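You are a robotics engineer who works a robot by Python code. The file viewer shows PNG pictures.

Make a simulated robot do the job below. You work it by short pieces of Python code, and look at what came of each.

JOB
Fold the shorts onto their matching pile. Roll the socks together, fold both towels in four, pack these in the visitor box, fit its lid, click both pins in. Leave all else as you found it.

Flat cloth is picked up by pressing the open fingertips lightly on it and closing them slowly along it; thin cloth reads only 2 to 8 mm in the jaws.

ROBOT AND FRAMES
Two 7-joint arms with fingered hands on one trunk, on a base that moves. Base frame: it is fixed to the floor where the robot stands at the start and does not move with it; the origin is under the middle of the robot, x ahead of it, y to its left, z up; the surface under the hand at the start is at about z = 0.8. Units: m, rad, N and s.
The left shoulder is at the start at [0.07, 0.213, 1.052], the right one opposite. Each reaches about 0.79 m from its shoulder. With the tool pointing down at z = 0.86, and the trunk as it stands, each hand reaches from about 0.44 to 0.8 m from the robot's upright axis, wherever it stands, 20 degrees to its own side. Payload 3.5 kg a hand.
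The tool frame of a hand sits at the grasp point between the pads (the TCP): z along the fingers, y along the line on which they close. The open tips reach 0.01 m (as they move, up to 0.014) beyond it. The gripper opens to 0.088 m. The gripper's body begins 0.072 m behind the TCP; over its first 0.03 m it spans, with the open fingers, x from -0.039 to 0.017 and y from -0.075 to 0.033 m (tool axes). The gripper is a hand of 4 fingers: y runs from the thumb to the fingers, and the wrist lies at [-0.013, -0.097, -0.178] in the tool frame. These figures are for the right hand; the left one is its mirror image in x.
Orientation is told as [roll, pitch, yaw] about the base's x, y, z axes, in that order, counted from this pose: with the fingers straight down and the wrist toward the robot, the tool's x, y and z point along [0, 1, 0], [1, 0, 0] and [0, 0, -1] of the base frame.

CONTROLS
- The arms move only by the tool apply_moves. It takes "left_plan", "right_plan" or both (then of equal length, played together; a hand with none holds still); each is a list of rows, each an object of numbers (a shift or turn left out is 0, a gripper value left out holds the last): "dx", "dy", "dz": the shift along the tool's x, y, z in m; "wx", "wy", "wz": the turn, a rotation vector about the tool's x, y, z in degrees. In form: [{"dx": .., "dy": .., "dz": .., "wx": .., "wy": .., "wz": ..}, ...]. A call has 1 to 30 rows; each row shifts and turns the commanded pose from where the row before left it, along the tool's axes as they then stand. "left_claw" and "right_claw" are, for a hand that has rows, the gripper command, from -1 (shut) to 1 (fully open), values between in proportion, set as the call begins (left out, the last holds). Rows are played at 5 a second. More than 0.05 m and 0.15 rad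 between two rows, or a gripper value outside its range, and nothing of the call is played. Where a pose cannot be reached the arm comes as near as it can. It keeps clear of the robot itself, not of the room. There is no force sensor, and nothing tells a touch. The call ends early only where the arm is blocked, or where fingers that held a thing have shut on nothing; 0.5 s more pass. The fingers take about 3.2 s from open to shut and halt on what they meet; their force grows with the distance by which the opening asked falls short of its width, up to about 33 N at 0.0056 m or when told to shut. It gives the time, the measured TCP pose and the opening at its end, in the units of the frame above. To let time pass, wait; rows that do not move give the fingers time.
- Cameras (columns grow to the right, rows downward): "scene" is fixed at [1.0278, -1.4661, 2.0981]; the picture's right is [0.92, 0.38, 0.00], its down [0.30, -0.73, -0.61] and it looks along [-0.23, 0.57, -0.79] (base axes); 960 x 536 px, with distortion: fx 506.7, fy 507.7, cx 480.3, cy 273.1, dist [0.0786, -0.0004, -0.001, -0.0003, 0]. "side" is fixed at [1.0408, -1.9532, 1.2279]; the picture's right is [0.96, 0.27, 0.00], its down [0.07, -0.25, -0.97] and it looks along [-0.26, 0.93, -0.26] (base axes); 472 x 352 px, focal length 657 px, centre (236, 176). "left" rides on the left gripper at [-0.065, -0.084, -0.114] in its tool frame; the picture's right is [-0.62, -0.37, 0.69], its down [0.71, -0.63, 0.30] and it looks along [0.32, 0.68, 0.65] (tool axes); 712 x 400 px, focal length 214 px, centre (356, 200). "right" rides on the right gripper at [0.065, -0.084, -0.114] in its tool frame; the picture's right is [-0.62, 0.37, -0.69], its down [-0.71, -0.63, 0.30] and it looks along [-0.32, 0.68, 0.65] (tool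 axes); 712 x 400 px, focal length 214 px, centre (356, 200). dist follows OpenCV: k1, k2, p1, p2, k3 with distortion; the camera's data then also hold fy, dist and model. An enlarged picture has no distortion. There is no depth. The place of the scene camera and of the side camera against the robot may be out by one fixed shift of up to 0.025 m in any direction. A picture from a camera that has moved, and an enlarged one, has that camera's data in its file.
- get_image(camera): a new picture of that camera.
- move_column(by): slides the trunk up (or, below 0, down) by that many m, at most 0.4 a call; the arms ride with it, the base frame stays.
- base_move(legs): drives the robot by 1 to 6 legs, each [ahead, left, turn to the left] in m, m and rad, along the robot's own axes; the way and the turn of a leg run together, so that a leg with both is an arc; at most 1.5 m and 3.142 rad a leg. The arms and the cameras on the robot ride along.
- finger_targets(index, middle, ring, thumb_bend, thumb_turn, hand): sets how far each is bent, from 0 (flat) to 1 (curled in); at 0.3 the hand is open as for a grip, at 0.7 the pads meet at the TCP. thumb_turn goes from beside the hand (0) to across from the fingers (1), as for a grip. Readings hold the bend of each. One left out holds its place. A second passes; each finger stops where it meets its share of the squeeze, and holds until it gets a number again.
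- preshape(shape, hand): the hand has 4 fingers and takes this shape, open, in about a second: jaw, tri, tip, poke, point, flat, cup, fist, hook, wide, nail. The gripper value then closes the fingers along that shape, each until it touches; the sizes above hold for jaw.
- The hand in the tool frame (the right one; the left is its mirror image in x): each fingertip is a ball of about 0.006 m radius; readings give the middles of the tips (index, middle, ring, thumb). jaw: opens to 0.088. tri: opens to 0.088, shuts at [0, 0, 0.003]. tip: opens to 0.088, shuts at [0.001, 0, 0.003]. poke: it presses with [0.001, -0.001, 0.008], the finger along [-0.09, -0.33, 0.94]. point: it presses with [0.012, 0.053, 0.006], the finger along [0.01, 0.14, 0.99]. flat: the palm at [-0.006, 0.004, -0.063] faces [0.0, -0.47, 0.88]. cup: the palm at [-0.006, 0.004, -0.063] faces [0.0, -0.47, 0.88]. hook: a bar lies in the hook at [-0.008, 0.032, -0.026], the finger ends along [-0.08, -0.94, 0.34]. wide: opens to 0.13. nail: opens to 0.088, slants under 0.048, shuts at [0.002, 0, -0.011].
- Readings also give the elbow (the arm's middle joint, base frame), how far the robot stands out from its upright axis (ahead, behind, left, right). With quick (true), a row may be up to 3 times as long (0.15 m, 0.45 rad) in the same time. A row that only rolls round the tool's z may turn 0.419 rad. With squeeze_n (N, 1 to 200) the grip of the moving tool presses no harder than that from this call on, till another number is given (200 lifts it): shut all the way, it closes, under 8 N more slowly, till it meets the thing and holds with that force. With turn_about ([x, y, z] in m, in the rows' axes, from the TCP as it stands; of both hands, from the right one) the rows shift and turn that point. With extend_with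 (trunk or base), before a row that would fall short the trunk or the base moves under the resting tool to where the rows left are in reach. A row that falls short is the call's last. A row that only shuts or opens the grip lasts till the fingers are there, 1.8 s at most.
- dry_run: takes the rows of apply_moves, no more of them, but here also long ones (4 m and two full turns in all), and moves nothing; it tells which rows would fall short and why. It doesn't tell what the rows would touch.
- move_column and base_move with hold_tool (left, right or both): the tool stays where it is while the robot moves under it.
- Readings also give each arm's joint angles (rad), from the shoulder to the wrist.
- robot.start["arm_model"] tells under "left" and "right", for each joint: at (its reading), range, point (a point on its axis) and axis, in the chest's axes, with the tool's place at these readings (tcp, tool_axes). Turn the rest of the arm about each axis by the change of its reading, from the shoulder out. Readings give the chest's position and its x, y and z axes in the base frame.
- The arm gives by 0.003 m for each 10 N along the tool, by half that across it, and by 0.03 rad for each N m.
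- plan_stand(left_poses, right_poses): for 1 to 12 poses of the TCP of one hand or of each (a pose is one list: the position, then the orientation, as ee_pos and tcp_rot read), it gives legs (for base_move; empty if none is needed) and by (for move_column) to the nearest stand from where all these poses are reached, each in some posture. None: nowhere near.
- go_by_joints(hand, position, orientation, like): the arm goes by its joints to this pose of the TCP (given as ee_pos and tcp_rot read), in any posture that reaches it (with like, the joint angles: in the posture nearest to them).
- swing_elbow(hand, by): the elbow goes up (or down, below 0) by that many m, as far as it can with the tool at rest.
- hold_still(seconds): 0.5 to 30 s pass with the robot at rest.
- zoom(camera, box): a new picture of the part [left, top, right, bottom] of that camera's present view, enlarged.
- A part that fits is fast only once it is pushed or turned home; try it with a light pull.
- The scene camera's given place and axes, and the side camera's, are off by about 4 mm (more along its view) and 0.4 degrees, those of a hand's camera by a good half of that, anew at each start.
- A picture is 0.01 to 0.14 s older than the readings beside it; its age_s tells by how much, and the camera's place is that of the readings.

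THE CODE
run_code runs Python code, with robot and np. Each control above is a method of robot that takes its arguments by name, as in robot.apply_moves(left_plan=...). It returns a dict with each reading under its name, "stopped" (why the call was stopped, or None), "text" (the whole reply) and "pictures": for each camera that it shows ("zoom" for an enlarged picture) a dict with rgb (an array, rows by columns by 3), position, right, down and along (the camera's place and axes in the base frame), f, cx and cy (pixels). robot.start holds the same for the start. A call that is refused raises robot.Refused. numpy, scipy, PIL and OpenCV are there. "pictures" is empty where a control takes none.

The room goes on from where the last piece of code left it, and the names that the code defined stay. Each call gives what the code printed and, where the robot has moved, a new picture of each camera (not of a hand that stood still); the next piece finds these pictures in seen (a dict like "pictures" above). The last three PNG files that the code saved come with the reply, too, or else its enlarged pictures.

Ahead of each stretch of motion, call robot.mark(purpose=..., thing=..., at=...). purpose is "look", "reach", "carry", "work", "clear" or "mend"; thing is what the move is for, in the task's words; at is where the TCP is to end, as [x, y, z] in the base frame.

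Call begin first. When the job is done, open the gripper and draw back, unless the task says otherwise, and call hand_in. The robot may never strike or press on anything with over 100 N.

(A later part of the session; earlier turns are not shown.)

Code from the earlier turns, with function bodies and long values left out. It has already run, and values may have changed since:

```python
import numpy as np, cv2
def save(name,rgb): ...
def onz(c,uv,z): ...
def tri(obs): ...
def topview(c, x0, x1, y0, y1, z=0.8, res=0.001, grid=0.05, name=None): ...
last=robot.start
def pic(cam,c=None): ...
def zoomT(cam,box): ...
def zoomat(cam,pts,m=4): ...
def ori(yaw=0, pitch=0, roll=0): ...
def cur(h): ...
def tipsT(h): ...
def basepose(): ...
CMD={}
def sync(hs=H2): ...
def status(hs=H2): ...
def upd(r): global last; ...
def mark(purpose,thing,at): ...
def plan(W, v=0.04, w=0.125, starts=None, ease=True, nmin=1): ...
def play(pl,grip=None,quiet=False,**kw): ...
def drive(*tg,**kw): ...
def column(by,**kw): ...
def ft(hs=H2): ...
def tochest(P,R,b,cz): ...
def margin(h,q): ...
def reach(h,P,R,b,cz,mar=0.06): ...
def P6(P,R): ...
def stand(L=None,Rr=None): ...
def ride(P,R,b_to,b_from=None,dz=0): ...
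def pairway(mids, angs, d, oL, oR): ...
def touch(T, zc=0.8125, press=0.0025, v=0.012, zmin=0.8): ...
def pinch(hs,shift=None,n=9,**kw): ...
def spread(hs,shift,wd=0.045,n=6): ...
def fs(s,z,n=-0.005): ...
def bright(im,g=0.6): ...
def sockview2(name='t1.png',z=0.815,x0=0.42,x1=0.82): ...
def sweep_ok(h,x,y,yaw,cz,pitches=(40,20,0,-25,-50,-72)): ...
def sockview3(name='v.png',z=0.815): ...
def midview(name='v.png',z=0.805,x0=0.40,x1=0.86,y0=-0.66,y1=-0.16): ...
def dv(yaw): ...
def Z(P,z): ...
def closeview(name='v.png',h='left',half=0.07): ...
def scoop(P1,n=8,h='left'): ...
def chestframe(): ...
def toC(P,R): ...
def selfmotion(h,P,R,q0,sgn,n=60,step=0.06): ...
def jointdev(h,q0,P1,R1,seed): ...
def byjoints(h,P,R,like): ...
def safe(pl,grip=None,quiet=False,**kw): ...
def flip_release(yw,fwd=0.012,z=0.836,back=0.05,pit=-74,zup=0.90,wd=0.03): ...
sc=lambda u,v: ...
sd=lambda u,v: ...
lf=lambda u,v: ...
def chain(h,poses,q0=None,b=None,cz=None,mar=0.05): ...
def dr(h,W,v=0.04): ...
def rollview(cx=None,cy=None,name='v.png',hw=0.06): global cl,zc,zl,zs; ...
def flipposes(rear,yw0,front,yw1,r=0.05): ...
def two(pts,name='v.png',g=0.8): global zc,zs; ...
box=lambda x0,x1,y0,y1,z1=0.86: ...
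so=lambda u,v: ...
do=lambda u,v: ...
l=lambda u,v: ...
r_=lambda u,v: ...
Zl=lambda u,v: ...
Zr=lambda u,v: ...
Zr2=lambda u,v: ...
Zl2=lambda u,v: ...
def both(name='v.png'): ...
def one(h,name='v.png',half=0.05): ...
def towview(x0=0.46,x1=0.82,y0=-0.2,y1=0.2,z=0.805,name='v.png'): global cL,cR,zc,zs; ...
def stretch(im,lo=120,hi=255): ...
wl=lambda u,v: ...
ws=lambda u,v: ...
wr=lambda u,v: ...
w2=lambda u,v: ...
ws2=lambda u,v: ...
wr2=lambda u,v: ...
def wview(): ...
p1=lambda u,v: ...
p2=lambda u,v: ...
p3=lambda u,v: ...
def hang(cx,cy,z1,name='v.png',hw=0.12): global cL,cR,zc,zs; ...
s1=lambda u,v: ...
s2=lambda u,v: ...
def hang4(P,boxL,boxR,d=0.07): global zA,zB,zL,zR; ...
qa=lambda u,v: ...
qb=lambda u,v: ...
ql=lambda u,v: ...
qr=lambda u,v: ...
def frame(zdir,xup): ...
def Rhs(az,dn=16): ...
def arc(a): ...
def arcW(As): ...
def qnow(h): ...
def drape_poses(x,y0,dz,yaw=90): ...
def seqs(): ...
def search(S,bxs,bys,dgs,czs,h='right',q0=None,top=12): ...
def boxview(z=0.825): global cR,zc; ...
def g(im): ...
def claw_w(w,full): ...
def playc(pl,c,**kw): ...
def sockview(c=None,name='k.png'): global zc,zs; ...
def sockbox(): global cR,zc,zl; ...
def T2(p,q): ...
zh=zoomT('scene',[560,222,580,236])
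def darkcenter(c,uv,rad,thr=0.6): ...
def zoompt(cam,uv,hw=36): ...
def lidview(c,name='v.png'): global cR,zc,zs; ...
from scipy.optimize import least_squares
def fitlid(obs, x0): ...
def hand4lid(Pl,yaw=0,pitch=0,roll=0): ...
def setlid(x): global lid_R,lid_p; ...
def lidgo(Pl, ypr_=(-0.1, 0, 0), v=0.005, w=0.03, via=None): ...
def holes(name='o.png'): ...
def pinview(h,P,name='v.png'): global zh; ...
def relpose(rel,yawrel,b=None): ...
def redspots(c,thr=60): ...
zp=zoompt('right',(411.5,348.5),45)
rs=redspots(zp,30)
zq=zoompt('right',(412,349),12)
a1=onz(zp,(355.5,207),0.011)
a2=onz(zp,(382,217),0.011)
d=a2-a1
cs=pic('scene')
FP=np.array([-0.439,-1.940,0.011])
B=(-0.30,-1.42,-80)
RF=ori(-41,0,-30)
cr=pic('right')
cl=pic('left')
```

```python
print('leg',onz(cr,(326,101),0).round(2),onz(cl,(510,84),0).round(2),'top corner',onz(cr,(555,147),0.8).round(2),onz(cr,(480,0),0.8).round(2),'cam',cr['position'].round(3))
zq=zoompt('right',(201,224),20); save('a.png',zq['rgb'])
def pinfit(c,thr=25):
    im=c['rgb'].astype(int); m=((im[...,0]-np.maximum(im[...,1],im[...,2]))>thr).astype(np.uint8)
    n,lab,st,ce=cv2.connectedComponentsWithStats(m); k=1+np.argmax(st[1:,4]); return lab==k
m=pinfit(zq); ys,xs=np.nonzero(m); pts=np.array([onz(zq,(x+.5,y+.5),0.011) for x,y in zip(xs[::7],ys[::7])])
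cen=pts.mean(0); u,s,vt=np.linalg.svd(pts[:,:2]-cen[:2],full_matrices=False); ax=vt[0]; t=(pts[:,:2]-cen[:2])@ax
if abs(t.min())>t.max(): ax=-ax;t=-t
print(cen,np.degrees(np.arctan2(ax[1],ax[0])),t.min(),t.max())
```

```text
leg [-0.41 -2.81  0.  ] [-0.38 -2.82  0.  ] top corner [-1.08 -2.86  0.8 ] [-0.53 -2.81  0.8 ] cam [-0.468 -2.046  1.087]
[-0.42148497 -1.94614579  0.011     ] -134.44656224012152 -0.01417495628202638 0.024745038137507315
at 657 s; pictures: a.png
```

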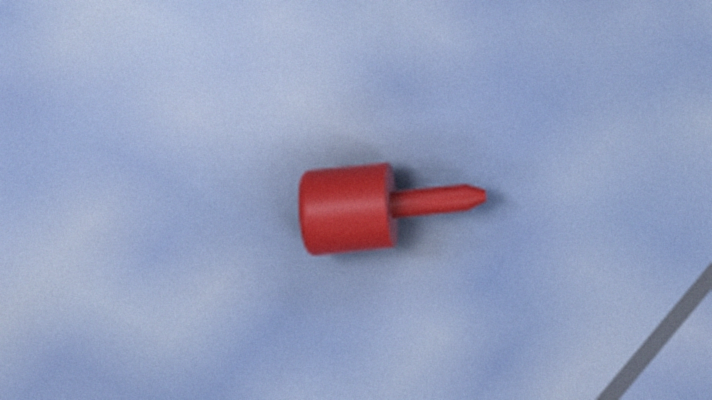

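```python
FP=np.array([-0.418,-1.943,0.011]); RF=ori(-44.4,0,-30); zt=RF[:,2]
mark('mend','pin',FP)
upd(robot.preshape(shape='tip',hand='right')); sync(); ft(['right'])
column(-0.36); column(-0.34); status()
cr0=pic('right'); rs=redspots(cr0,35); print(rs)
zq0=zoompt('right',rs[0][0],36)
pl=plan({'right':[(FP-0.14*zt+[-0.03,-0.03,0.02],ori(-58,-6,-22)),(FP-0.06*zt,RF)]},v=0.025)
safe(pl,grip={'right':0.044},squeeze_n=6); ft(['right'])
cr=pic('right'); rs=redspots(cr,35); print(rs)
zq1=zoomT('right',[246,170,406,290]); save('a.png',np.hstack([zq0['rgb'],zq1['rgb']]))
```

```text
tips right [[0.6, 48.4, 2.4], [-6.7, -3.2, -36.3], [-21.4, -5.5, -47.7], [-0.1, -50.2, 0.5]] z [0.9301 0.9852 0.9966 0.9685]
t 667.5 base -0.295 -1.402 -79.9 chest z 0.491 
  left [ 0.0572 -1.9712  0.2474] ypr [-77.2   0.1   0. ] err mm [0. 0. 0.] w 0.0392 q [ 2.15  0.42  0.41  1.54  0.41  0.05 -0.39]
  right [-0.5342 -2.074   0.251 ] ypr [-94.  -21.8   0.1] err mm [0. 0. 0.] w 0.0823 q [ 1.93  0.41  0.45  0.87  0.71 -0.65 -0.61]
[([136.0, 247.0], 376)]
t 670.8 base -0.295 -1.402 -79.9 chest z 0.491 
  right [-0.3968 -1.9205  0.0627] ypr [-44.3  -0.2 -30.2] err mm [ 0.2  1.  -0.3] w 0.0440 q [ 1.73  0.19  0.27  1.84  0.13  0.9  -1.  ]
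  tips right [[0.5, 27.3, 4.0], [-7.3, -2.4, -38.9], [-21.5, -5.8, -46.6], [0.0, -27.6, 3.4]] z [0.0589 0.1    0.1138 0.0599]
[([308.0, 255.0], 359)]
at 671 s; pictures: scene, right, left, side, a.png
```

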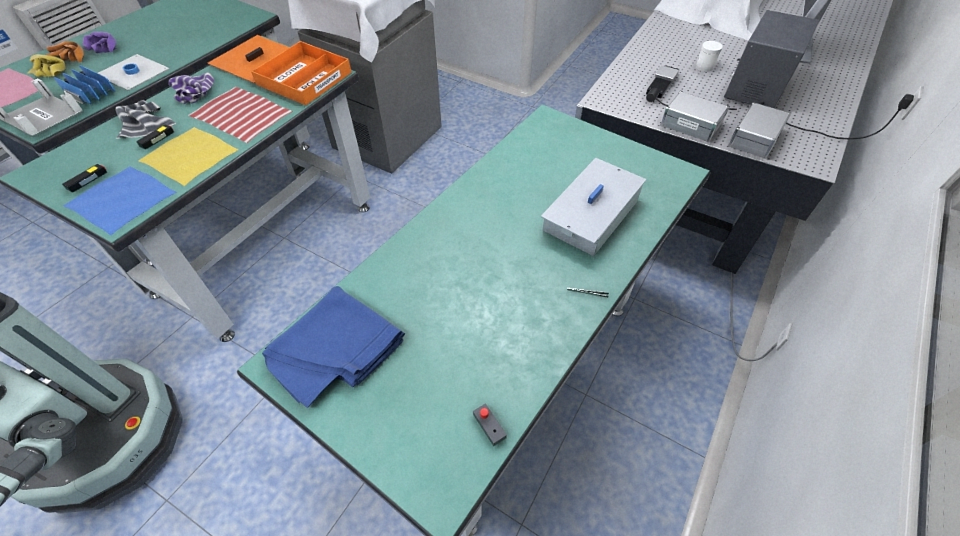

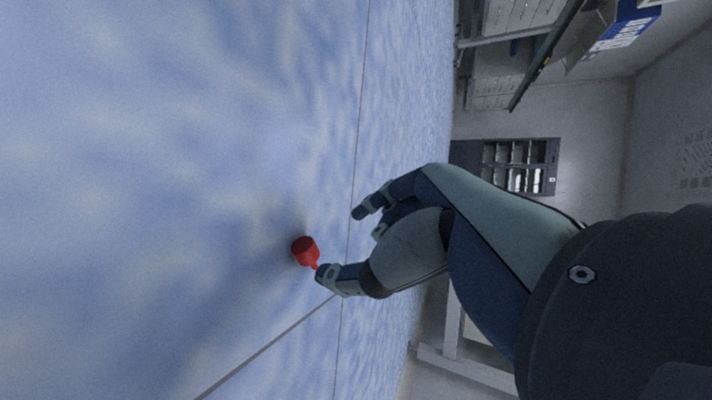

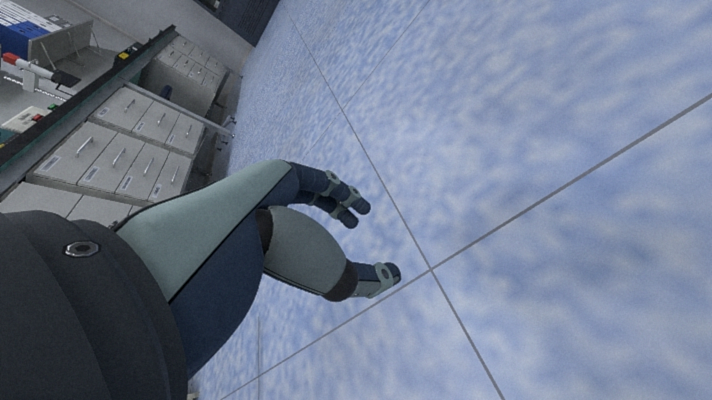

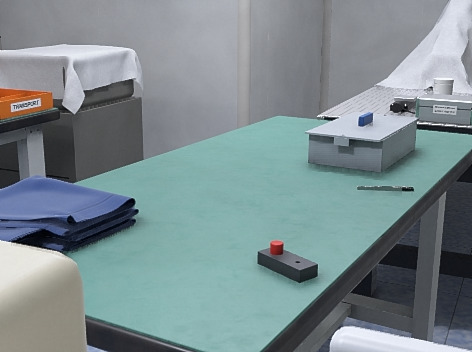

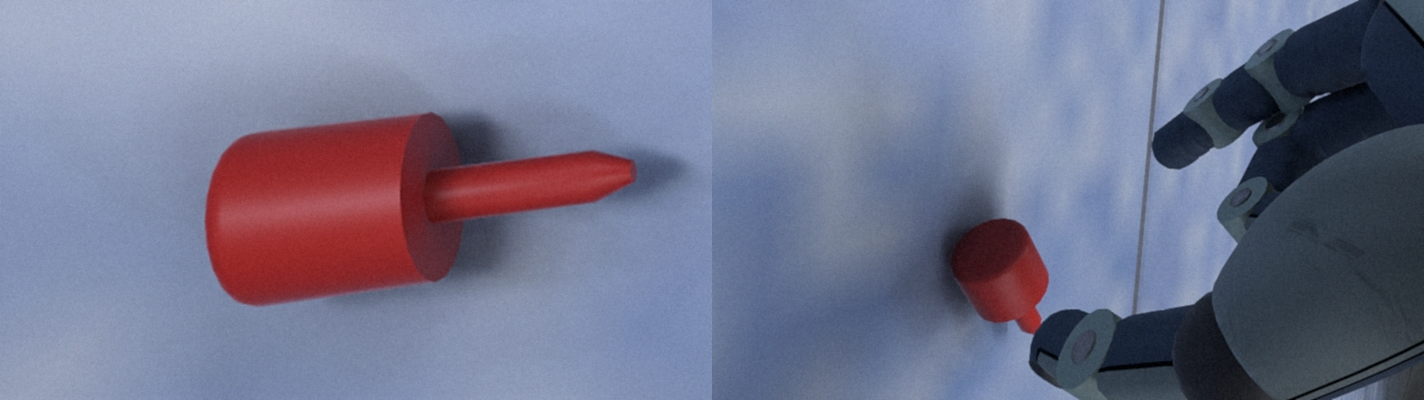

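```python
from scipy.spatial import ConvexHull
def projP(c,P):
    P=np.atleast_2d(P)-c['position']; z=P@c['along']
    return np.stack([c['cx']+c['f']*(P@c['right'])/z,c['cy']+c['f']*(P@c['down'])/z],1)
def pinpolys(c,C,ax,r=0.011,L=0.018):
    ax=ax/np.linalg.norm(ax); e1=np.cross(ax,[0.3,0.2,0.9]); e1/=np.linalg.norm(e1); e2=np.cross(ax,e1); t=np.linspace(0,2*np.pi,48,endpoint=False)
    ring=lambda s,rr:C+s*ax+rr*(np.outer(np.cos(t),e1)+np.outer(np.sin(t),e2))
    head=np.vstack([ring(-L/2,r-0.002),ring(-L/2+0.0006,r-0.0006),ring(-L/2+0.002,r),ring(L/2,r)])
    sh=np.vstack([ring(L/2,0.0035),ring(L/2+0.016,0.0035),ring(L/2+0.02,0.0015)])
    out=[]
    for S in (head,sh):
        p=projP(c,S); out.append(p[ConvexHull(p).vertices].astype(np.float32))
    return out
def redmask(c,thr=0.45):
    im=cv2.GaussianBlur(c['rgb'],(3,3),0).astype(float); q=(im[...,0]-np.maximum(im[...,1],im[...,2]))/(im[...,0]+10)
    m=(q>thr*np.percentile(q[q>0.25],60)).astype(np.uint8); n,lab,st,ce=cv2.connectedComponentsWithStats(m); return (lab==1+np.argmax(st[1:,4])).astype(np.uint8)
def fitpin(cams,x0,par,fs=1.5):
    B=[]
    for c in cams:
        m=redmask(c); cn=max(cv2.findContours(m,cv2.RETR_EXTERNAL,cv2.CHAIN_APPROX_NONE)[0],key=len)[::4,0].astype(float)+0.5; B.append(cn)
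    def res(x):
        C,ax=par(x); o=[]
        for c,cn in zip(cams,B):
            ps=pinpolys(c,C,ax); sc=np.linalg.norm(C-c['position'])/c['f']*1000
            o+=[(max(cv2.pointPolygonTest(p,(float(u),float(v)),True) for p in ps)-0.5)*sc for u,v in cn]
        return np.array(o)
    s=least_squares(res,x0,loss='cauchy',f_scale=0.3,diff_step=None,x_scale=np.where(np.arange(len(x0))<3,1e-3,1.0),jac=lambda x:np.stack([(res(x+d)-res(x-d))/(2*d.sum()) for d in np.diag(np.where(np.arange(len(x0))<3,1e-4,0.3))],1))
    C,ax=par(s.x); ims=[]
    for c in cams:
        im=c['rgb'].copy()
        for p in pinpolys(c,C,ax): cv2.polylines(im,[np.round(p-0.5).astype(np.int32)],True,(255,255,0),1)
        ims.append(cv2.resize(im,(712,int(im.shape[0]*712/im.shape[1])))[:400])
    H=max(i.shape[0] for i in ims); save('f.png',np.hstack([np.vstack([i,np.zeros((H-i.shape[0],712,3),np.uint8)]) for i in ims]))
    print('fit',np.round(s.x,4),'median mm',np.median(abs(s.fun)).round(2)); return C,ax
lying=lambda x:(x[:3],dv(x[3]))
C0,a0=fitpin([zq0],[*onz(zq0,(325,207),0.011),-134],lying)
zq2=zoomT('right',[268,228,348,285])
C1,a1=fitpin([zq2],[*onz(zq1,(288,270),0.011),-134],lying)
P,Rh=cur('right'); print('tool',(Rh.T@(C1-P)).round(4))
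for t in tipsT('right')[[0,3]]: print(projP(zq1,t).round(0)+[712,0])
```

```text
fit [  -0.4155   -1.9423    0.0031 -134.7088] median mm 0.12
fit [  -0.4178   -1.9487    0.0121 -133.4823] median mm 0.12
tool [-0.0046  0.0049  0.0612]
[[1162.  146.]]
[[1057.  343.]]
at 671 s; pictures: f.png
```

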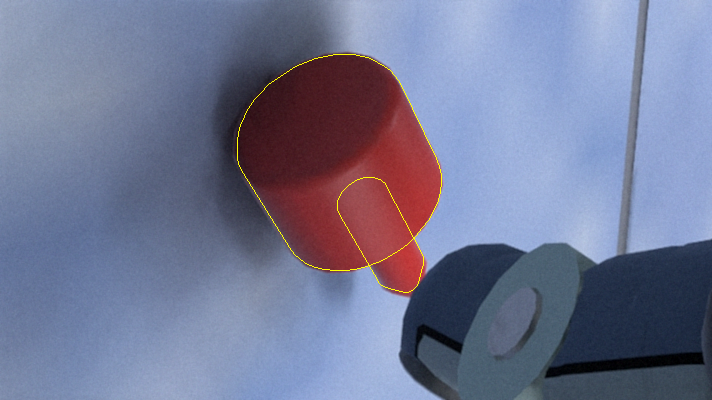

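```python
pts=[[1.046+dx,-0.725+dy,0.832+dz] for dx in(-0.015,0.015) for dy in(-0.015,0.015) for dz in(-0.015,0.015)]
ca=zoomat('scene',pts,m=0); cb=zoomat('side',pts,m=0)
def fithead(cams,x0):
    B=[max(cv2.findContours(redmask(c,0.5),cv2.RETR_EXTERNAL,cv2.CHAIN_APPROX_NONE)[0],key=len)[::3,0].astype(float)+0.5 for c in cams]
    def res(x):
        o=[]
        for c,cn in zip(cams,B):
            p=pinpolys(c,x[:3],np.array([0,0,-1.]),x[3],x[4])[0]; sc=np.linalg.norm(x[:3]-c['position'])/c['f']*1000
            o+=[(cv2.pointPolygonTest(p,(float(u),float(v)),True)-0.5)*sc for u,v in cn]
        return np.array(o)
    s=least_squares(res,x0,x_scale=1e-3,jac=lambda x:np.stack([(res(x+d)-res(x-d))/2e-4 for d in np.eye(5)*1e-4],1)); print(s.x.round(5),np.median(abs(s.fun))); return s.x
xh=fithead([ca,cb],[1.046,-0.725,0.832,0.011,0.018]); PIN1s=xh[:3]
_pp=pinpolys
for rr in (0.011,0.01075):
    pinpolys=lambda c,C,ax,r=rr,L=xh[4]:_pp(c,C,ax,r,L)
    Ca,_=fitpin([zq0],[*C0,-134],lying); Cb,_=fitpin([zq2],[*C1,-134],lying); print(rr,'tool',(Rh.T@(Cb-P)).round(4))
pinpolys=_pp
print(tri([(zq0,projP(zq0,C0)[0]),(zq2,projP(zq2,C1)[0])]))
```

```text
[ 1.04564 -0.72166  0.83223  0.01099  0.01835] 0.0969268658967734
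fit [  -0.4157   -1.9426    0.0037 -134.6633] median mm 0.14
fit [  -0.418    -1.9498    0.0114 -133.3719] median mm 0.1
0.011 tool [-0.0051  0.0054  0.0623]
fit [  -0.4164   -1.9441    0.0091 -134.6752] median mm 0.1
fit [  -0.4174   -1.9472    0.0132 -133.2493] median mm 0.09
0.01075 tool [-0.0041  0.0041  0.0596]
(array([-0.41702093, -1.94537527,  0.01446686]), [np.float64(1.5684931132957687e-06), np.float64(1.5684931132197949e-06)])
at 671 s; pictures: f.png
```

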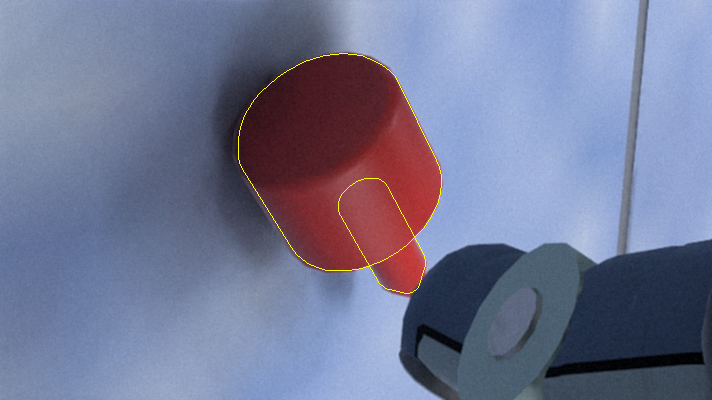

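```python
FP=np.array([-0.4175,-1.9475,0.0122]); RF=ori(-44,0,-30); zt=RF[:,2]
off=CMD['right'][0]-cur('right')[0]
Pg=FP-0.0035*zt+off
mark('mend','pin',Pg)
safe(plan({'right':[(Pg-0.025*zt,RF),(Pg,RF)]},v=[0.012,0.008]),grip={'right':0.038}); ft(['right'])
zq3=zoomT('right',[296,195,396,275]); save('a.png',cv2.resize(zq3['rgb'],None,fx=2,fy=2,interpolation=cv2.INTER_CUBIC))
C2,a2=fitpin([zq3],[*FP,-134],lying); P,Rh=cur('right'); print('tool',(Rh.T@(C2-P)).round(4))
for t in tipsT('right')[[0,3]]: print(projP(zq3,t).round(0)*2)
```

```text
t 673.1 base -0.295 -1.402 -79.9 chest z 0.491 
  right [-0.4167 -1.9487  0.0148] ypr [-44.    0.2 -30.3] err mm [-0.2 -1.5 -0.7] w 0.0388 q [ 1.58  0.18  0.18  1.6  -0.05  0.81 -1.08]
  tips right [[0.2, 25.1, 2.6], [-7.3, -2.4, -38.9], [-21.5, -5.8, -46.6], [-0.4, -25.9, 2.2]] z [0.0125 0.0521 0.0659 0.013 ]
fit [  -0.4178   -1.9489    0.0122 -130.7506] median mm 0.19
tool [ 0.0006 -0.0008  0.0027]
[[800. 206.]]
[[508. 760.]]
at 673 s; pictures: scene, right, side, a.png, f.png
```

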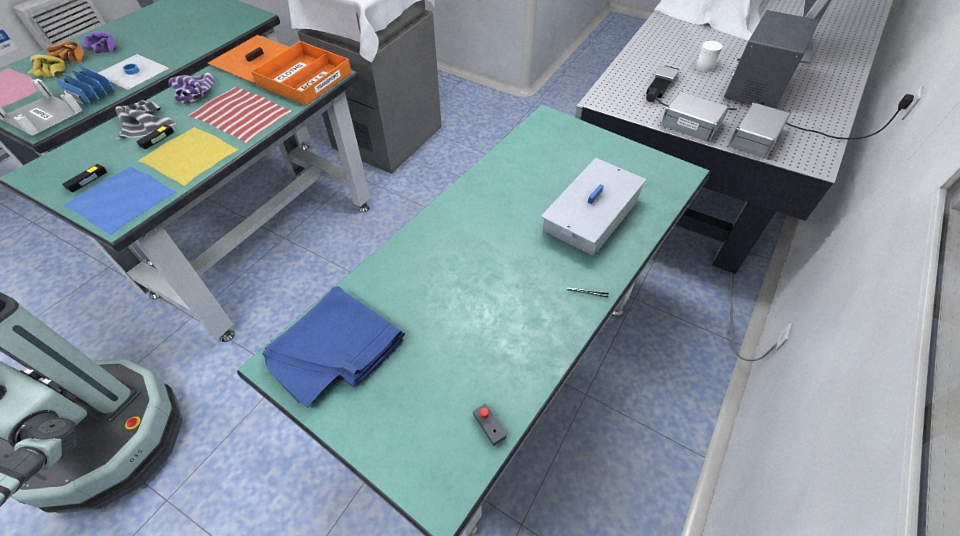

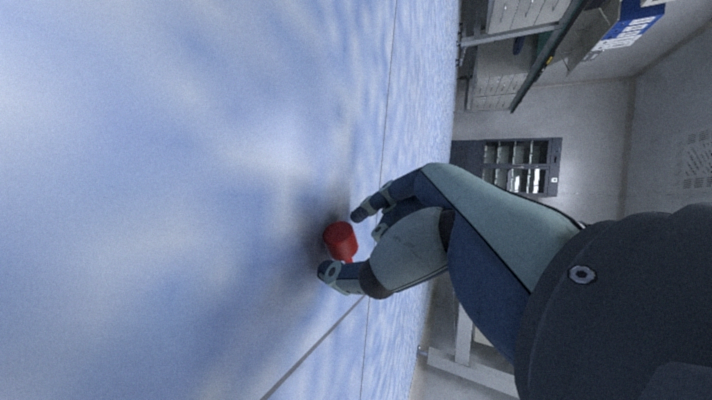

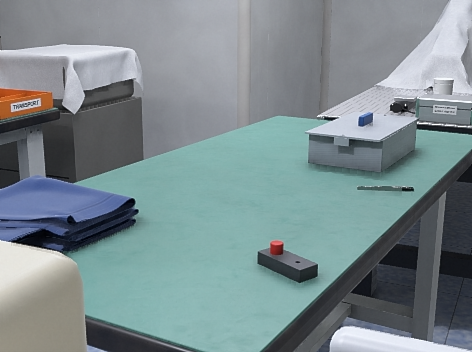

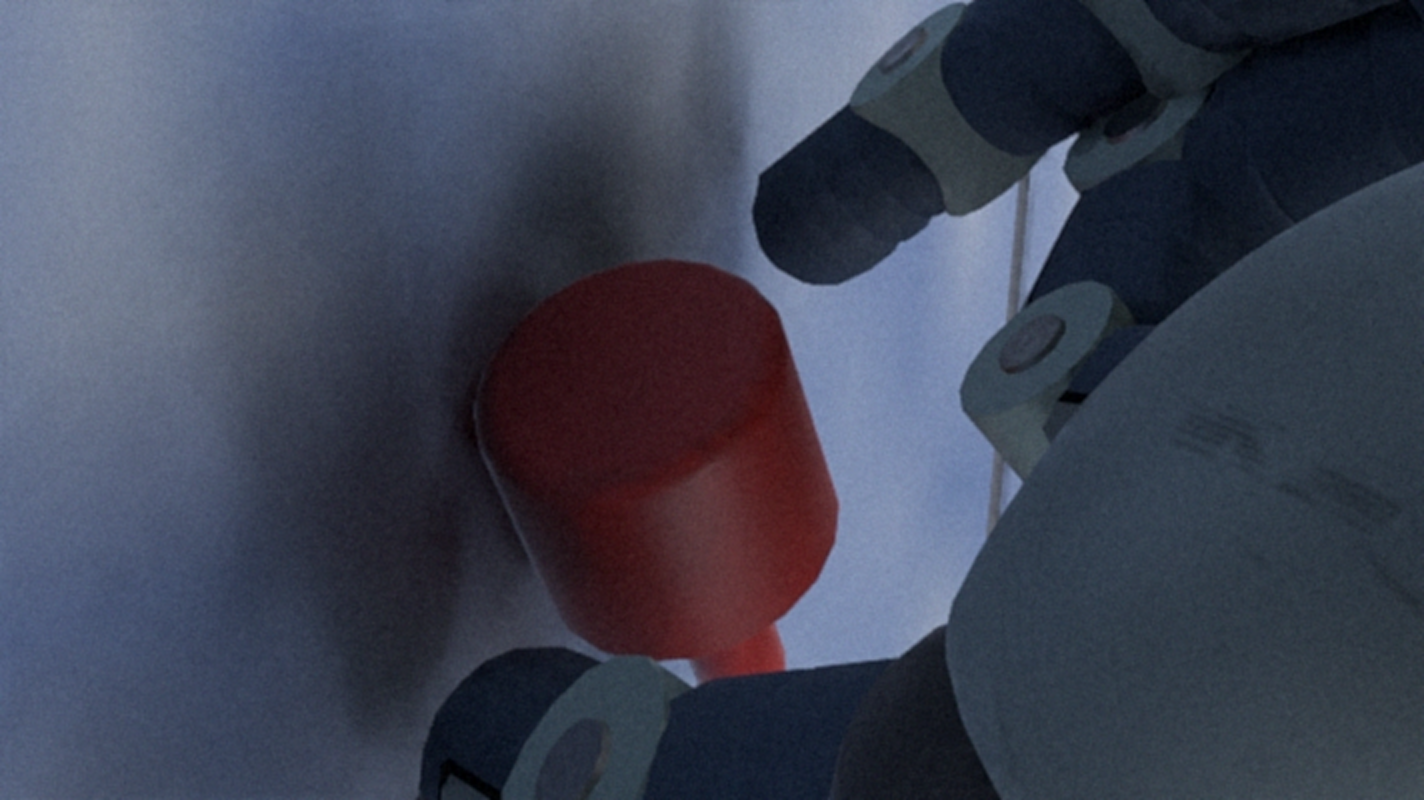

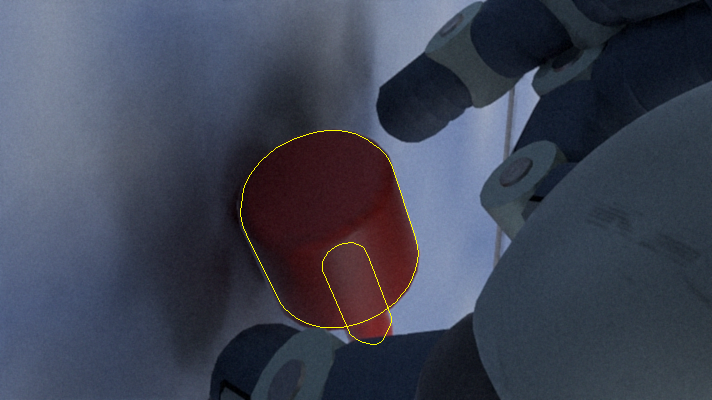

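```python
P0=CMD['right'][0]-[0,0,0.002]
play({'right':[(P0,RF)]*8},grip={'right':0},squeeze_n=6); ft(['right'])
zq4=zoomT('right',[296,195,396,275])
mark('mend','pin',P0+[0,0,0.03])
play({'right':[(P0+[0,0,d],RF) for d in (0.003,0.009,0.017,0.025,0.03)]}); ft(['right'])
zq5=zoomT('right',[296,195,396,275]); save('a.png',np.hstack([zq4['rgb'],zq5['rgb']]))
```

```text
t 675.2 base -0.295 -1.402 -79.9 chest z 0.491 
  right [-0.4166 -1.9486  0.0128] ypr [-44.    0.2 -30.3] err mm [-0.1 -1.4 -0.7] w 0.0174 q [ 1.57  0.18  0.18  1.6  -0.05  0.81 -1.08]
  tips right [[0.4, 13.4, 2.6], [-6.7, -3.0, -44.3], [-21.6, -5.8, -50.9], [-0.1, -15.9, 2.6]] z [0.0104 0.0544 0.0676 0.0106]
t 676.6 base -0.295 -1.402 -79.9 chest z 0.491 
  right [-0.4164 -1.9492  0.0432] ypr [-43.9   0.3 -30.2] err mm [ 0.  -1.9 -0.3] w 0.0174 q [ 1.68  0.19  0.18  1.7  -0.03  0.82 -1.08]
  tips right [[0.4, 13.4, 2.6], [-7.2, -1.6, -49.5], [-21.4, -4.0, -55.6], [-0.1, -15.9, 2.6]] z [0.0408 0.0896 0.102  0.0409]
at 677 s; pictures: scene, right, side, a.png
```

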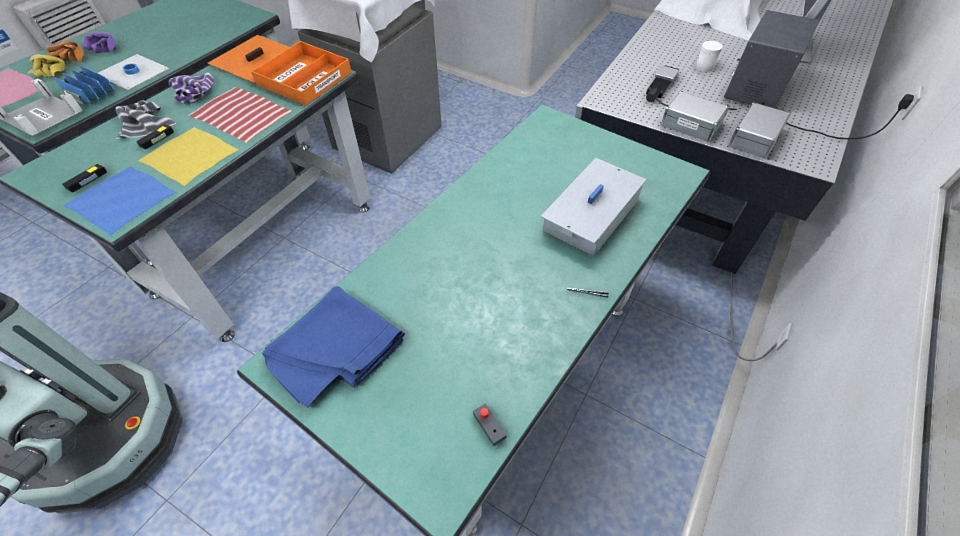

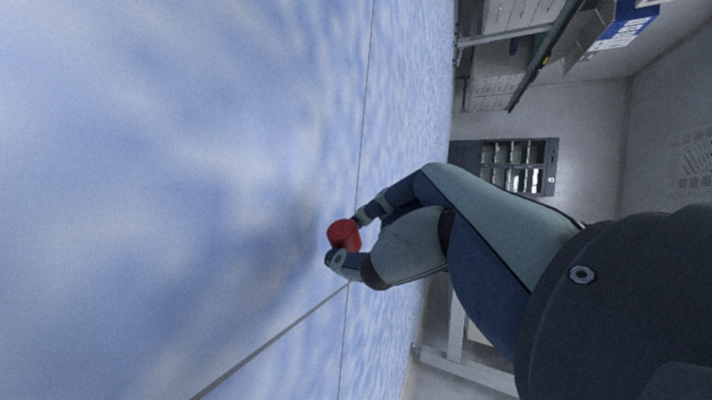

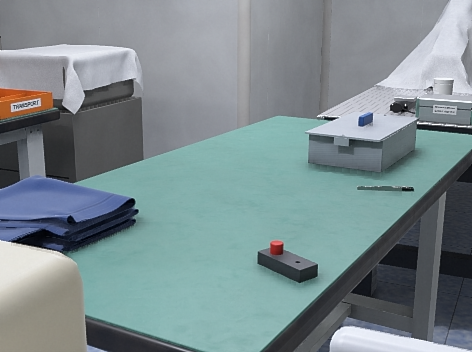

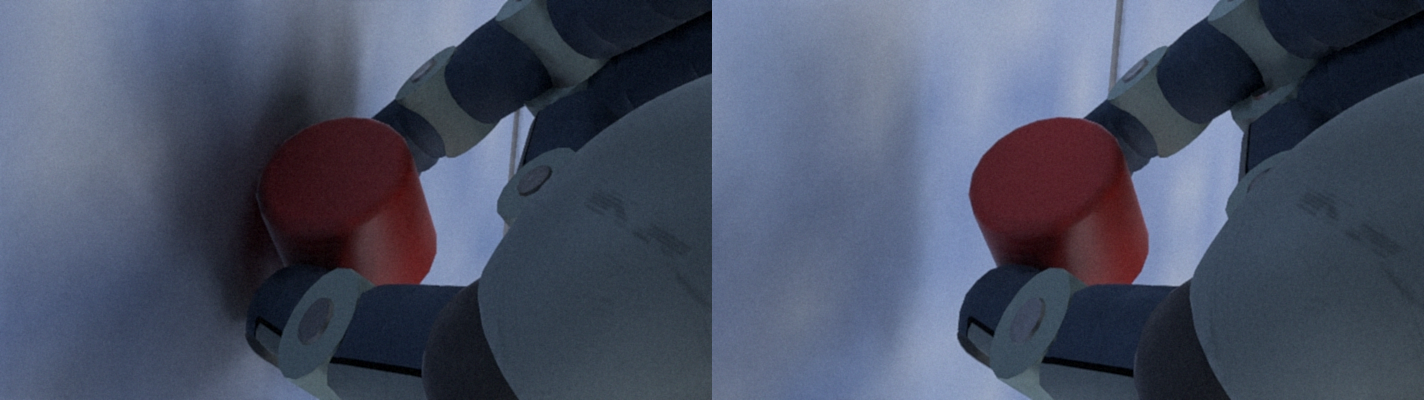

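```python
bb=basepose(); hd=np.degrees(bb[2])
Pc,_=relpose((0.61,-0.15,0.265),0); Rc=ori(hd-40,0,60)
mark('mend','pin',Pc+[0,0,0.7])
P0=CMD['right'][0]
pl=plan({'right':[(P0+(Pc-P0)*[0.15,0.15,0.3],ori(-55,0,-18)),(P0+(Pc-P0)*[0.6,0.6,0.75],ori(-90,0,25)),(Pc,Rc)]},v=0.025,w=0.11)
print(len(pl['right']))
if safe(pl):
    ft(['right']); za=zoomT('right',[296,195,396,275])
    column(0.36); ft(['right']); zb=zoomT('right',[296,195,396,275])
    column(0.34); ft(['right']); status()
    zc_=zoomT('right',[296,195,396,275]); save('a.png',np.hstack([za['rgb'],zc_['rgb']]))
```

```text
20
t 680.9 base -0.295 -1.402 -79.9 chest z 0.490 
  right [-0.3358 -2.029   0.2644] ypr [-119.8   -0.1   60.2] err mm [ 0.2 -0.6 -0.6] w 0.0174 q [ 1.82  0.74  0.72  1.89 -0.11  0.81  0.1 ]
  tips right [[0.4, 13.4, 2.6], [-7.2, -1.6, -49.5], [-21.4, -4.0, -55.6], [-0.1, -15.9, 2.6]] z [0.2634 0.2827 0.2735 0.2631]
  tips right [[0.4, 13.4, 2.6], [-7.2, -1.6, -49.5], [-21.4, -4.0, -55.6], [-0.1, -15.9, 2.6]] z [0.6224 0.6418 0.6326 0.622 ]
  tips right [[0.4, 13.4, 2.6], [-7.2, -1.6, -49.5], [-21.4, -4.0, -55.6], [0.1, -15.3, 3.4]] z [0.9625 0.9819 0.9727 0.9619]
t 690.5 base -0.295 -1.402 -79.9 chest z 1.190 
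  left [ 0.0568 -1.9719  0.9464] ypr [-77.2   0.1  -0.1] err mm [0. 0. 0.] w 0.0392 q [ 2.15  0.42  0.42  1.55  0.41  0.06 -0.39]
  right [-0.336  -2.0306  0.9635] ypr [-119.7   -0.1   60.1] err mm [0. 0. 0.] w 0.0147 q [ 1.83  0.74  0.71  1.89 -0.12  0.81  0.1 ]
at 691 s; pictures: scene, right, left, side, a.png
```

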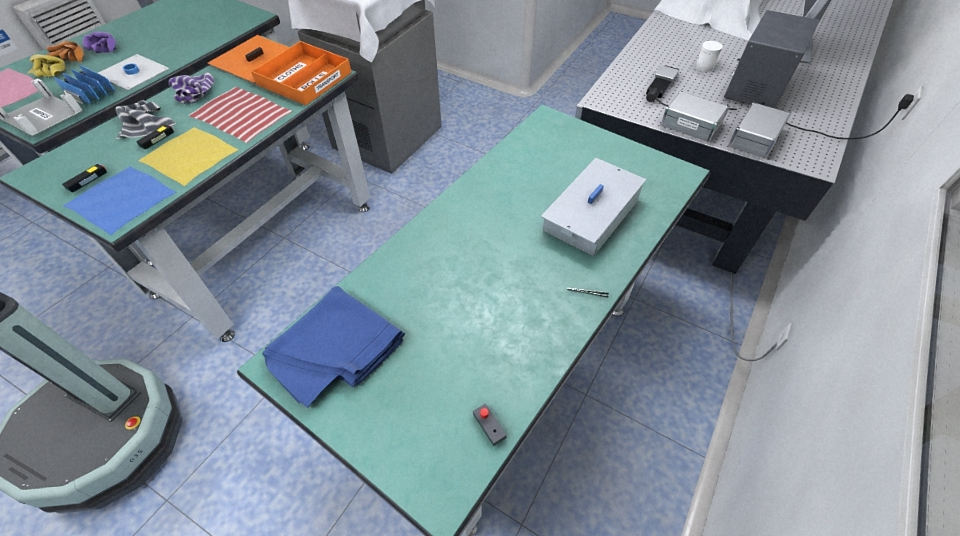

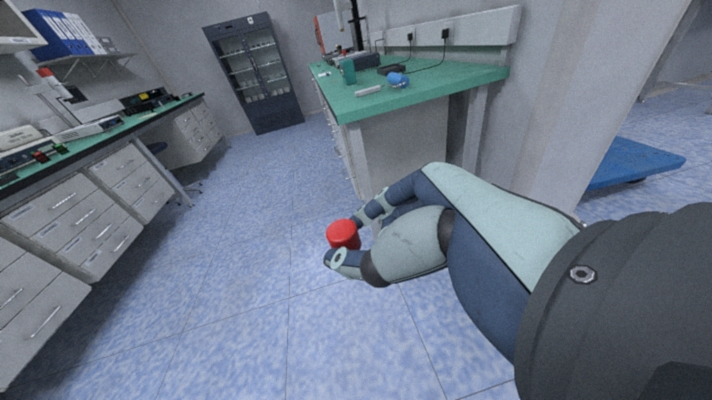

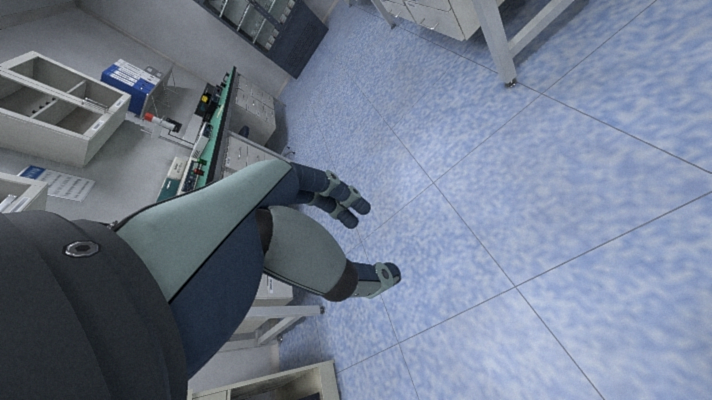

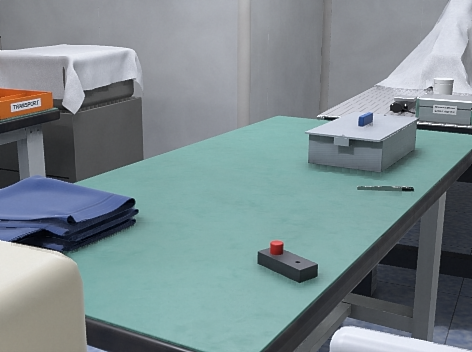

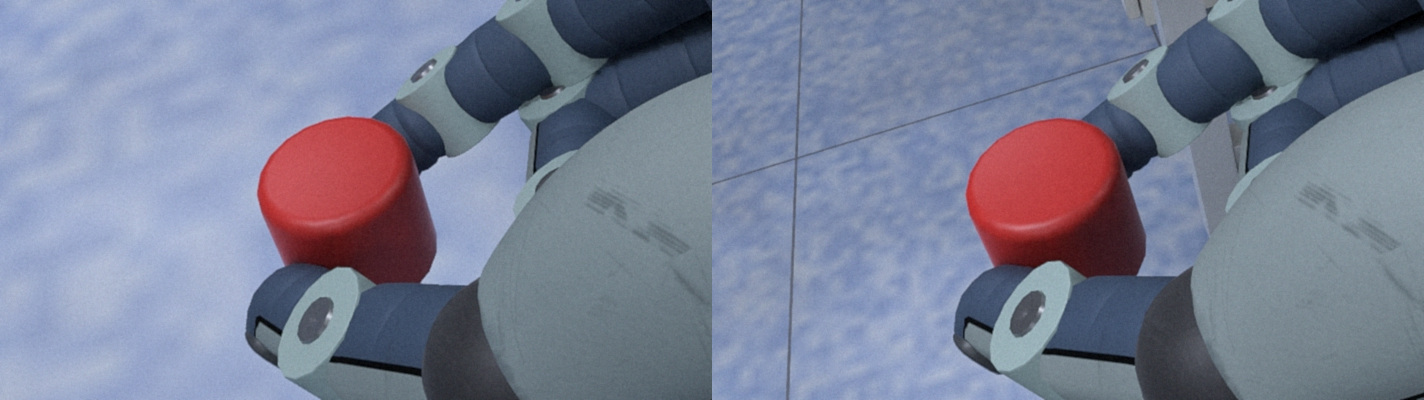

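```python
HR=np.array([0.9079,-0.0667,0.8915]); HL=np.array([0.9093,0.2797,0.8915])
mark('carry','pin',HR+[0,0,0.012])
PL,RLc=CMD['left']
play({'left':[(PL+[0,0,d],RLc) for d in (0.012,0.03)],'right':[CMD['right']]*2},squeeze_n=6,quiet=True); ft(['right'])
drive((0.07,-1.17,-80),(0.08,-0.52,-58),(0.28,0.05,2)); ft(['right'])
def insview(h,H,name='v.png',up=0.06):
    global zh
    two([[H[0]+dx,H[1]+dy,H[2]+dz] for dx in(-0.035,0.035) for dy in (-0.035,0.035) for dz in(-0.02,up)],name)
    zh=zoomT(h,[276,190,416,310] if h=='right' else [296,190,436,310]); save('h.png',cv2.resize(zh['rgb'],(1068,600),interpolation=cv2.INTER_CUBIC))
insview('right',(HR+cur('right')[0]-[0,0,0.06])/2,up=0.08)
```

```text
tips right [[0.4, 13.4, 2.6], [-7.2, -1.6, -49.5], [-21.4, -4.0, -55.6], [0.1, -15.3, 3.4]] z [0.963  0.9823 0.9731 0.9624]
t 700.5 base 0.288 0.033 2.0 chest z 1.190 
  left [0.9021 0.298  0.9767] ypr [4.7 0.1 0. ] err mm [0. 0. 0.] w 0.0392 q [ 2.22  0.42  0.42  1.56  0.44  0.   -0.39]
  right [ 0.9059 -0.0993  0.964 ] ypr [-37.7  -0.2  60.2] err mm [0. 0. 0.] w 0.0162 q [ 1.83  0.74  0.72  1.89 -0.12  0.81  0.1 ]
  tips right [[0.3, 13.8, 4.0], [-7.2, -1.6, -49.5], [-21.4, -4.0, -55.6], [0.2, -16.2, 2.4]] z [0.9622 0.9823 0.9731 0.963 ]
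at 701 s; pictures: scene, right, left, side, v.png, h.png
```

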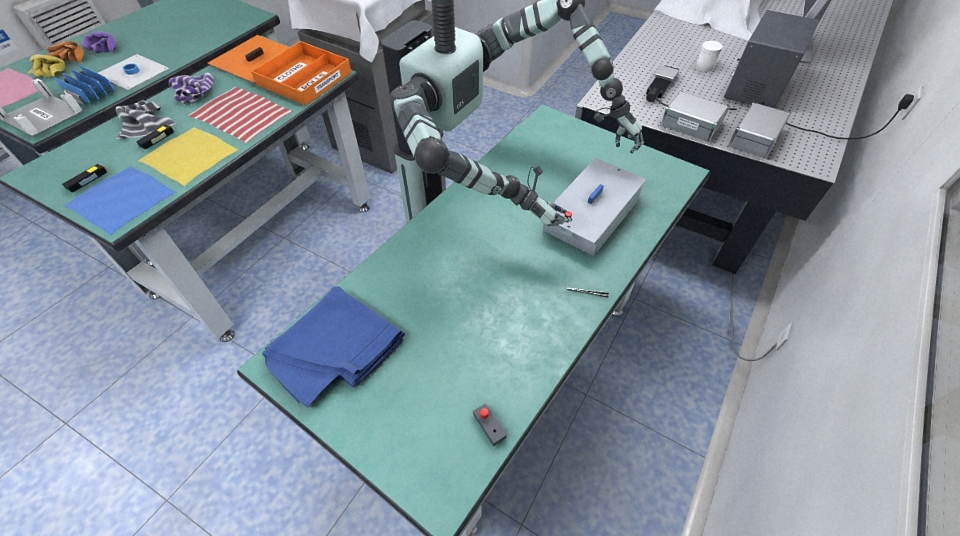

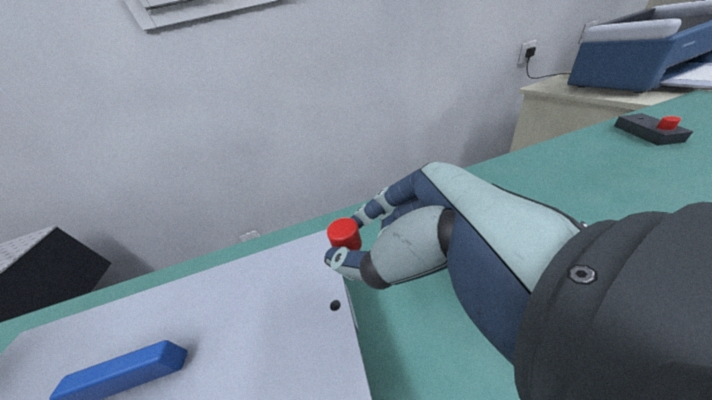

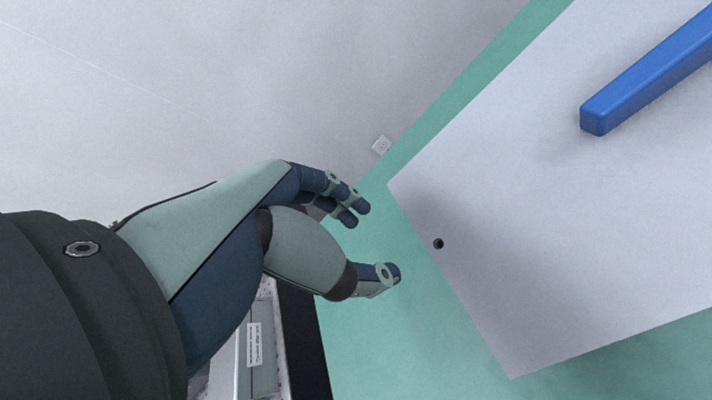

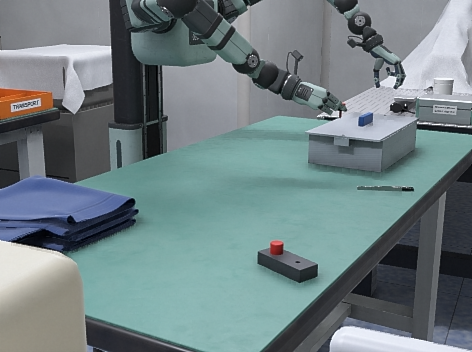

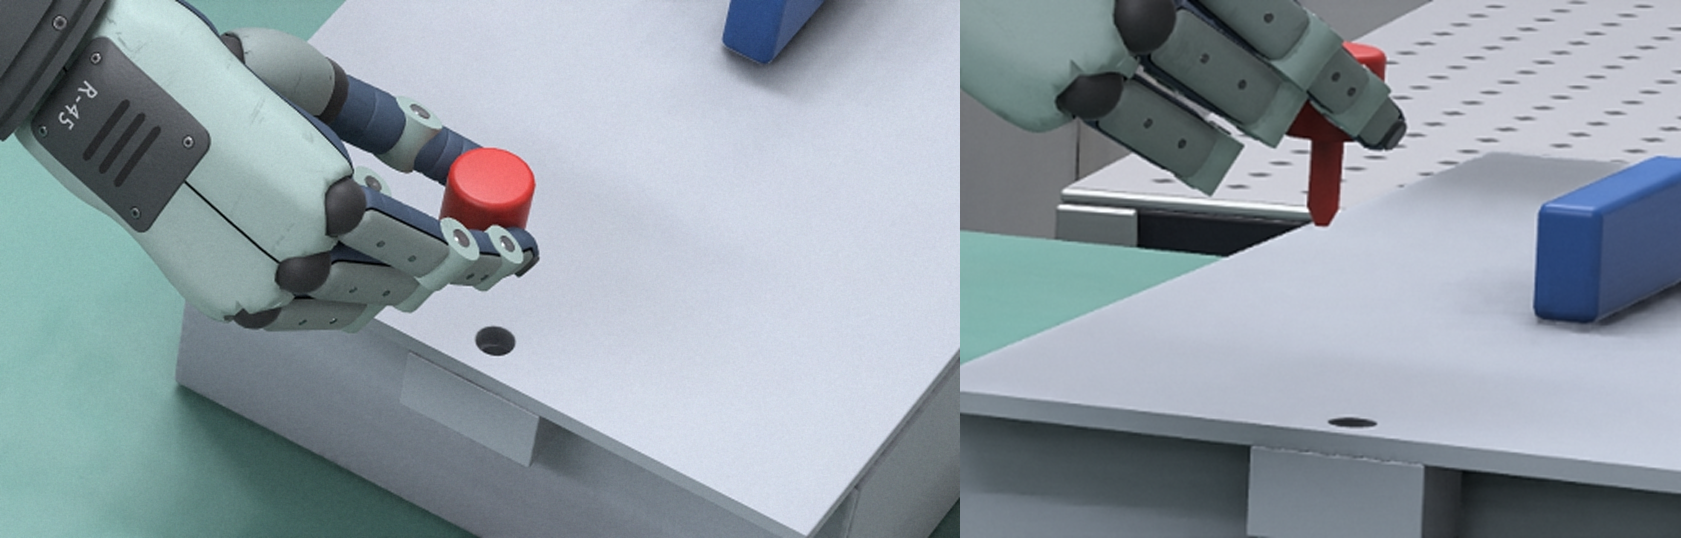

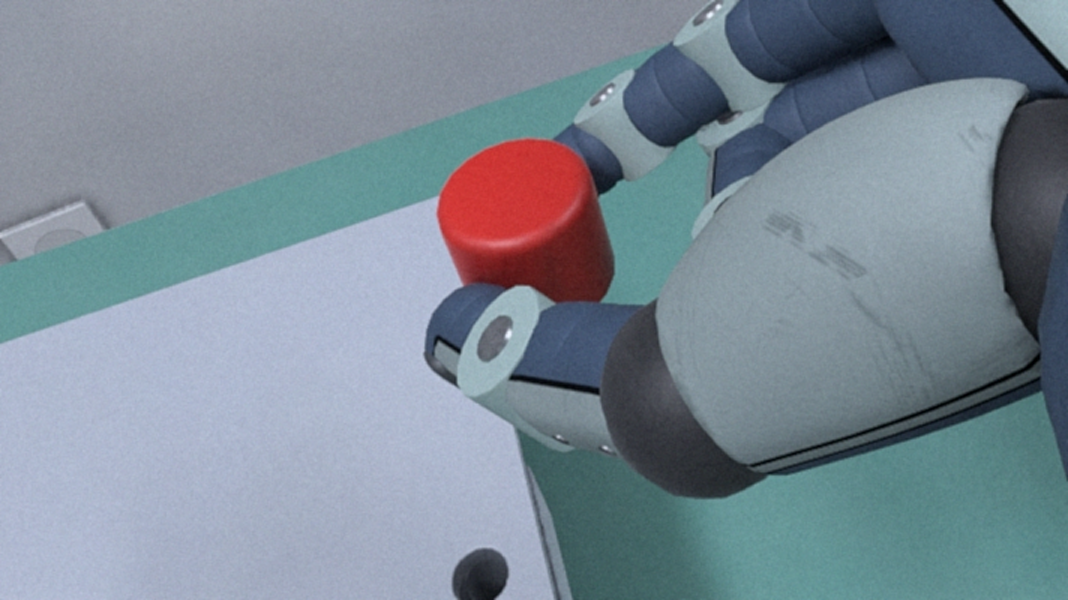

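```python
def redmask(c,thr=0.5):
    im=cv2.GaussianBlur(c['rgb'],(3,3),0).astype(float); q=(im[...,0]-np.maximum(im[...,1],im[...,2]))/(im[...,0]+10)
    m=(q>thr*np.percentile(q[q>0.25],60)).astype(np.uint8); n,lab,st,ce=cv2.connectedComponentsWithStats(m)
    return np.isin(lab,1+np.nonzero(st[1:,4]>60)[0]).astype(np.uint8)
def fitpin(cams,x0,par):
    B=[np.vstack([k[::3,0] for k in cv2.findContours(redmask(c),cv2.RETR_EXTERNAL,cv2.CHAIN_APPROX_NONE)[0]]).astype(float)+0.5 for c in cams]
    def res(x):
        C,ax=par(x); o=[]
        for c,cn in zip(cams,B):
            ps=pinpolys(c,C,ax); sc=np.linalg.norm(C-c['position'])/c['f']*1000
            o+=[(max(cv2.pointPolygonTest(p,(float(u),float(v)),True) for p in ps)-0.5)*sc for u,v in cn]
        o=np.array(o); return np.where(o<0,2*o,o)
    st=np.where(np.arange(len(x0))<3,1e-4,0.3); x=np.array(x0,float)
    for fs in (1.0,0.25):
        s=least_squares(res,x,loss='cauchy',f_scale=fs,x_scale=st*10,jac=lambda x:np.stack([(res(x+d)-res(x-d))/(2*d.sum()) for d in np.diag(st)],1)); x=s.x
    C,ax=par(x); ims=[]
    for c in cams:
        im=c['rgb'].copy()
        for p in pinpolys(c,C,ax): cv2.polylines(im,[np.round(p-0.5).astype(np.int32)],True,(255,255,0),1)
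        ims.append(cv2.resize(im,(int(im.shape[1]*538/im.shape[0]),538)))
    save('f.png',np.hstack(ims)); print('fit',np.round(x,4),'median mm',np.median(abs(s.fun)).round(2)); return C,ax
def upright(x):
    a=np.array([np.tan(np.radians(x[3])),np.tan(np.radians(x[4])),-1.]); return x[:3],a/np.linalg.norm(a)
def pinpose(P):
    pts=[[P[0]+dx,P[1]+dy,P[2]+dz] for dx in(-0.015,0.015) for dy in(-0.015,0.015) for dz in(-0.035,0.015)]
    return fitpin([zoomat('scene',pts,m=0),zoomat('side',pts,m=0)],[*P,0,0],upright)
Ht,e=tri([s1(495,341),s2(1353,422.5)]); print('hole',Ht.round(4),e)
top=tri([s1(492,176),s2(1339,52)])[0]; print(top)
C,ax=pinpose(top-[0,0,0.009]); print('tip',(C+0.029*ax).round(4))
P,Rh=cur('right'); zq=zoomT('right',[306,205,386,270])
ch=onz(zh,(480/1.5,575/1.5),0.8915); print('hole in hand cam',ch.round(4))
```

```text
hole [ 0.9071 -0.066   0.891 ] [np.float64(0.00010709445145694633), np.float64(0.00010709445145705444)]
[ 0.90964211 -0.09380091  0.97649891]
fit [ 0.9091 -0.0946  0.9684 -0.7862 -0.4449] median mm 0.32
tip [ 0.9087 -0.0948  0.9394]
hole in hand cam [ 0.9019 -0.0739  0.8915]
at 701 s; pictures: f.png
```

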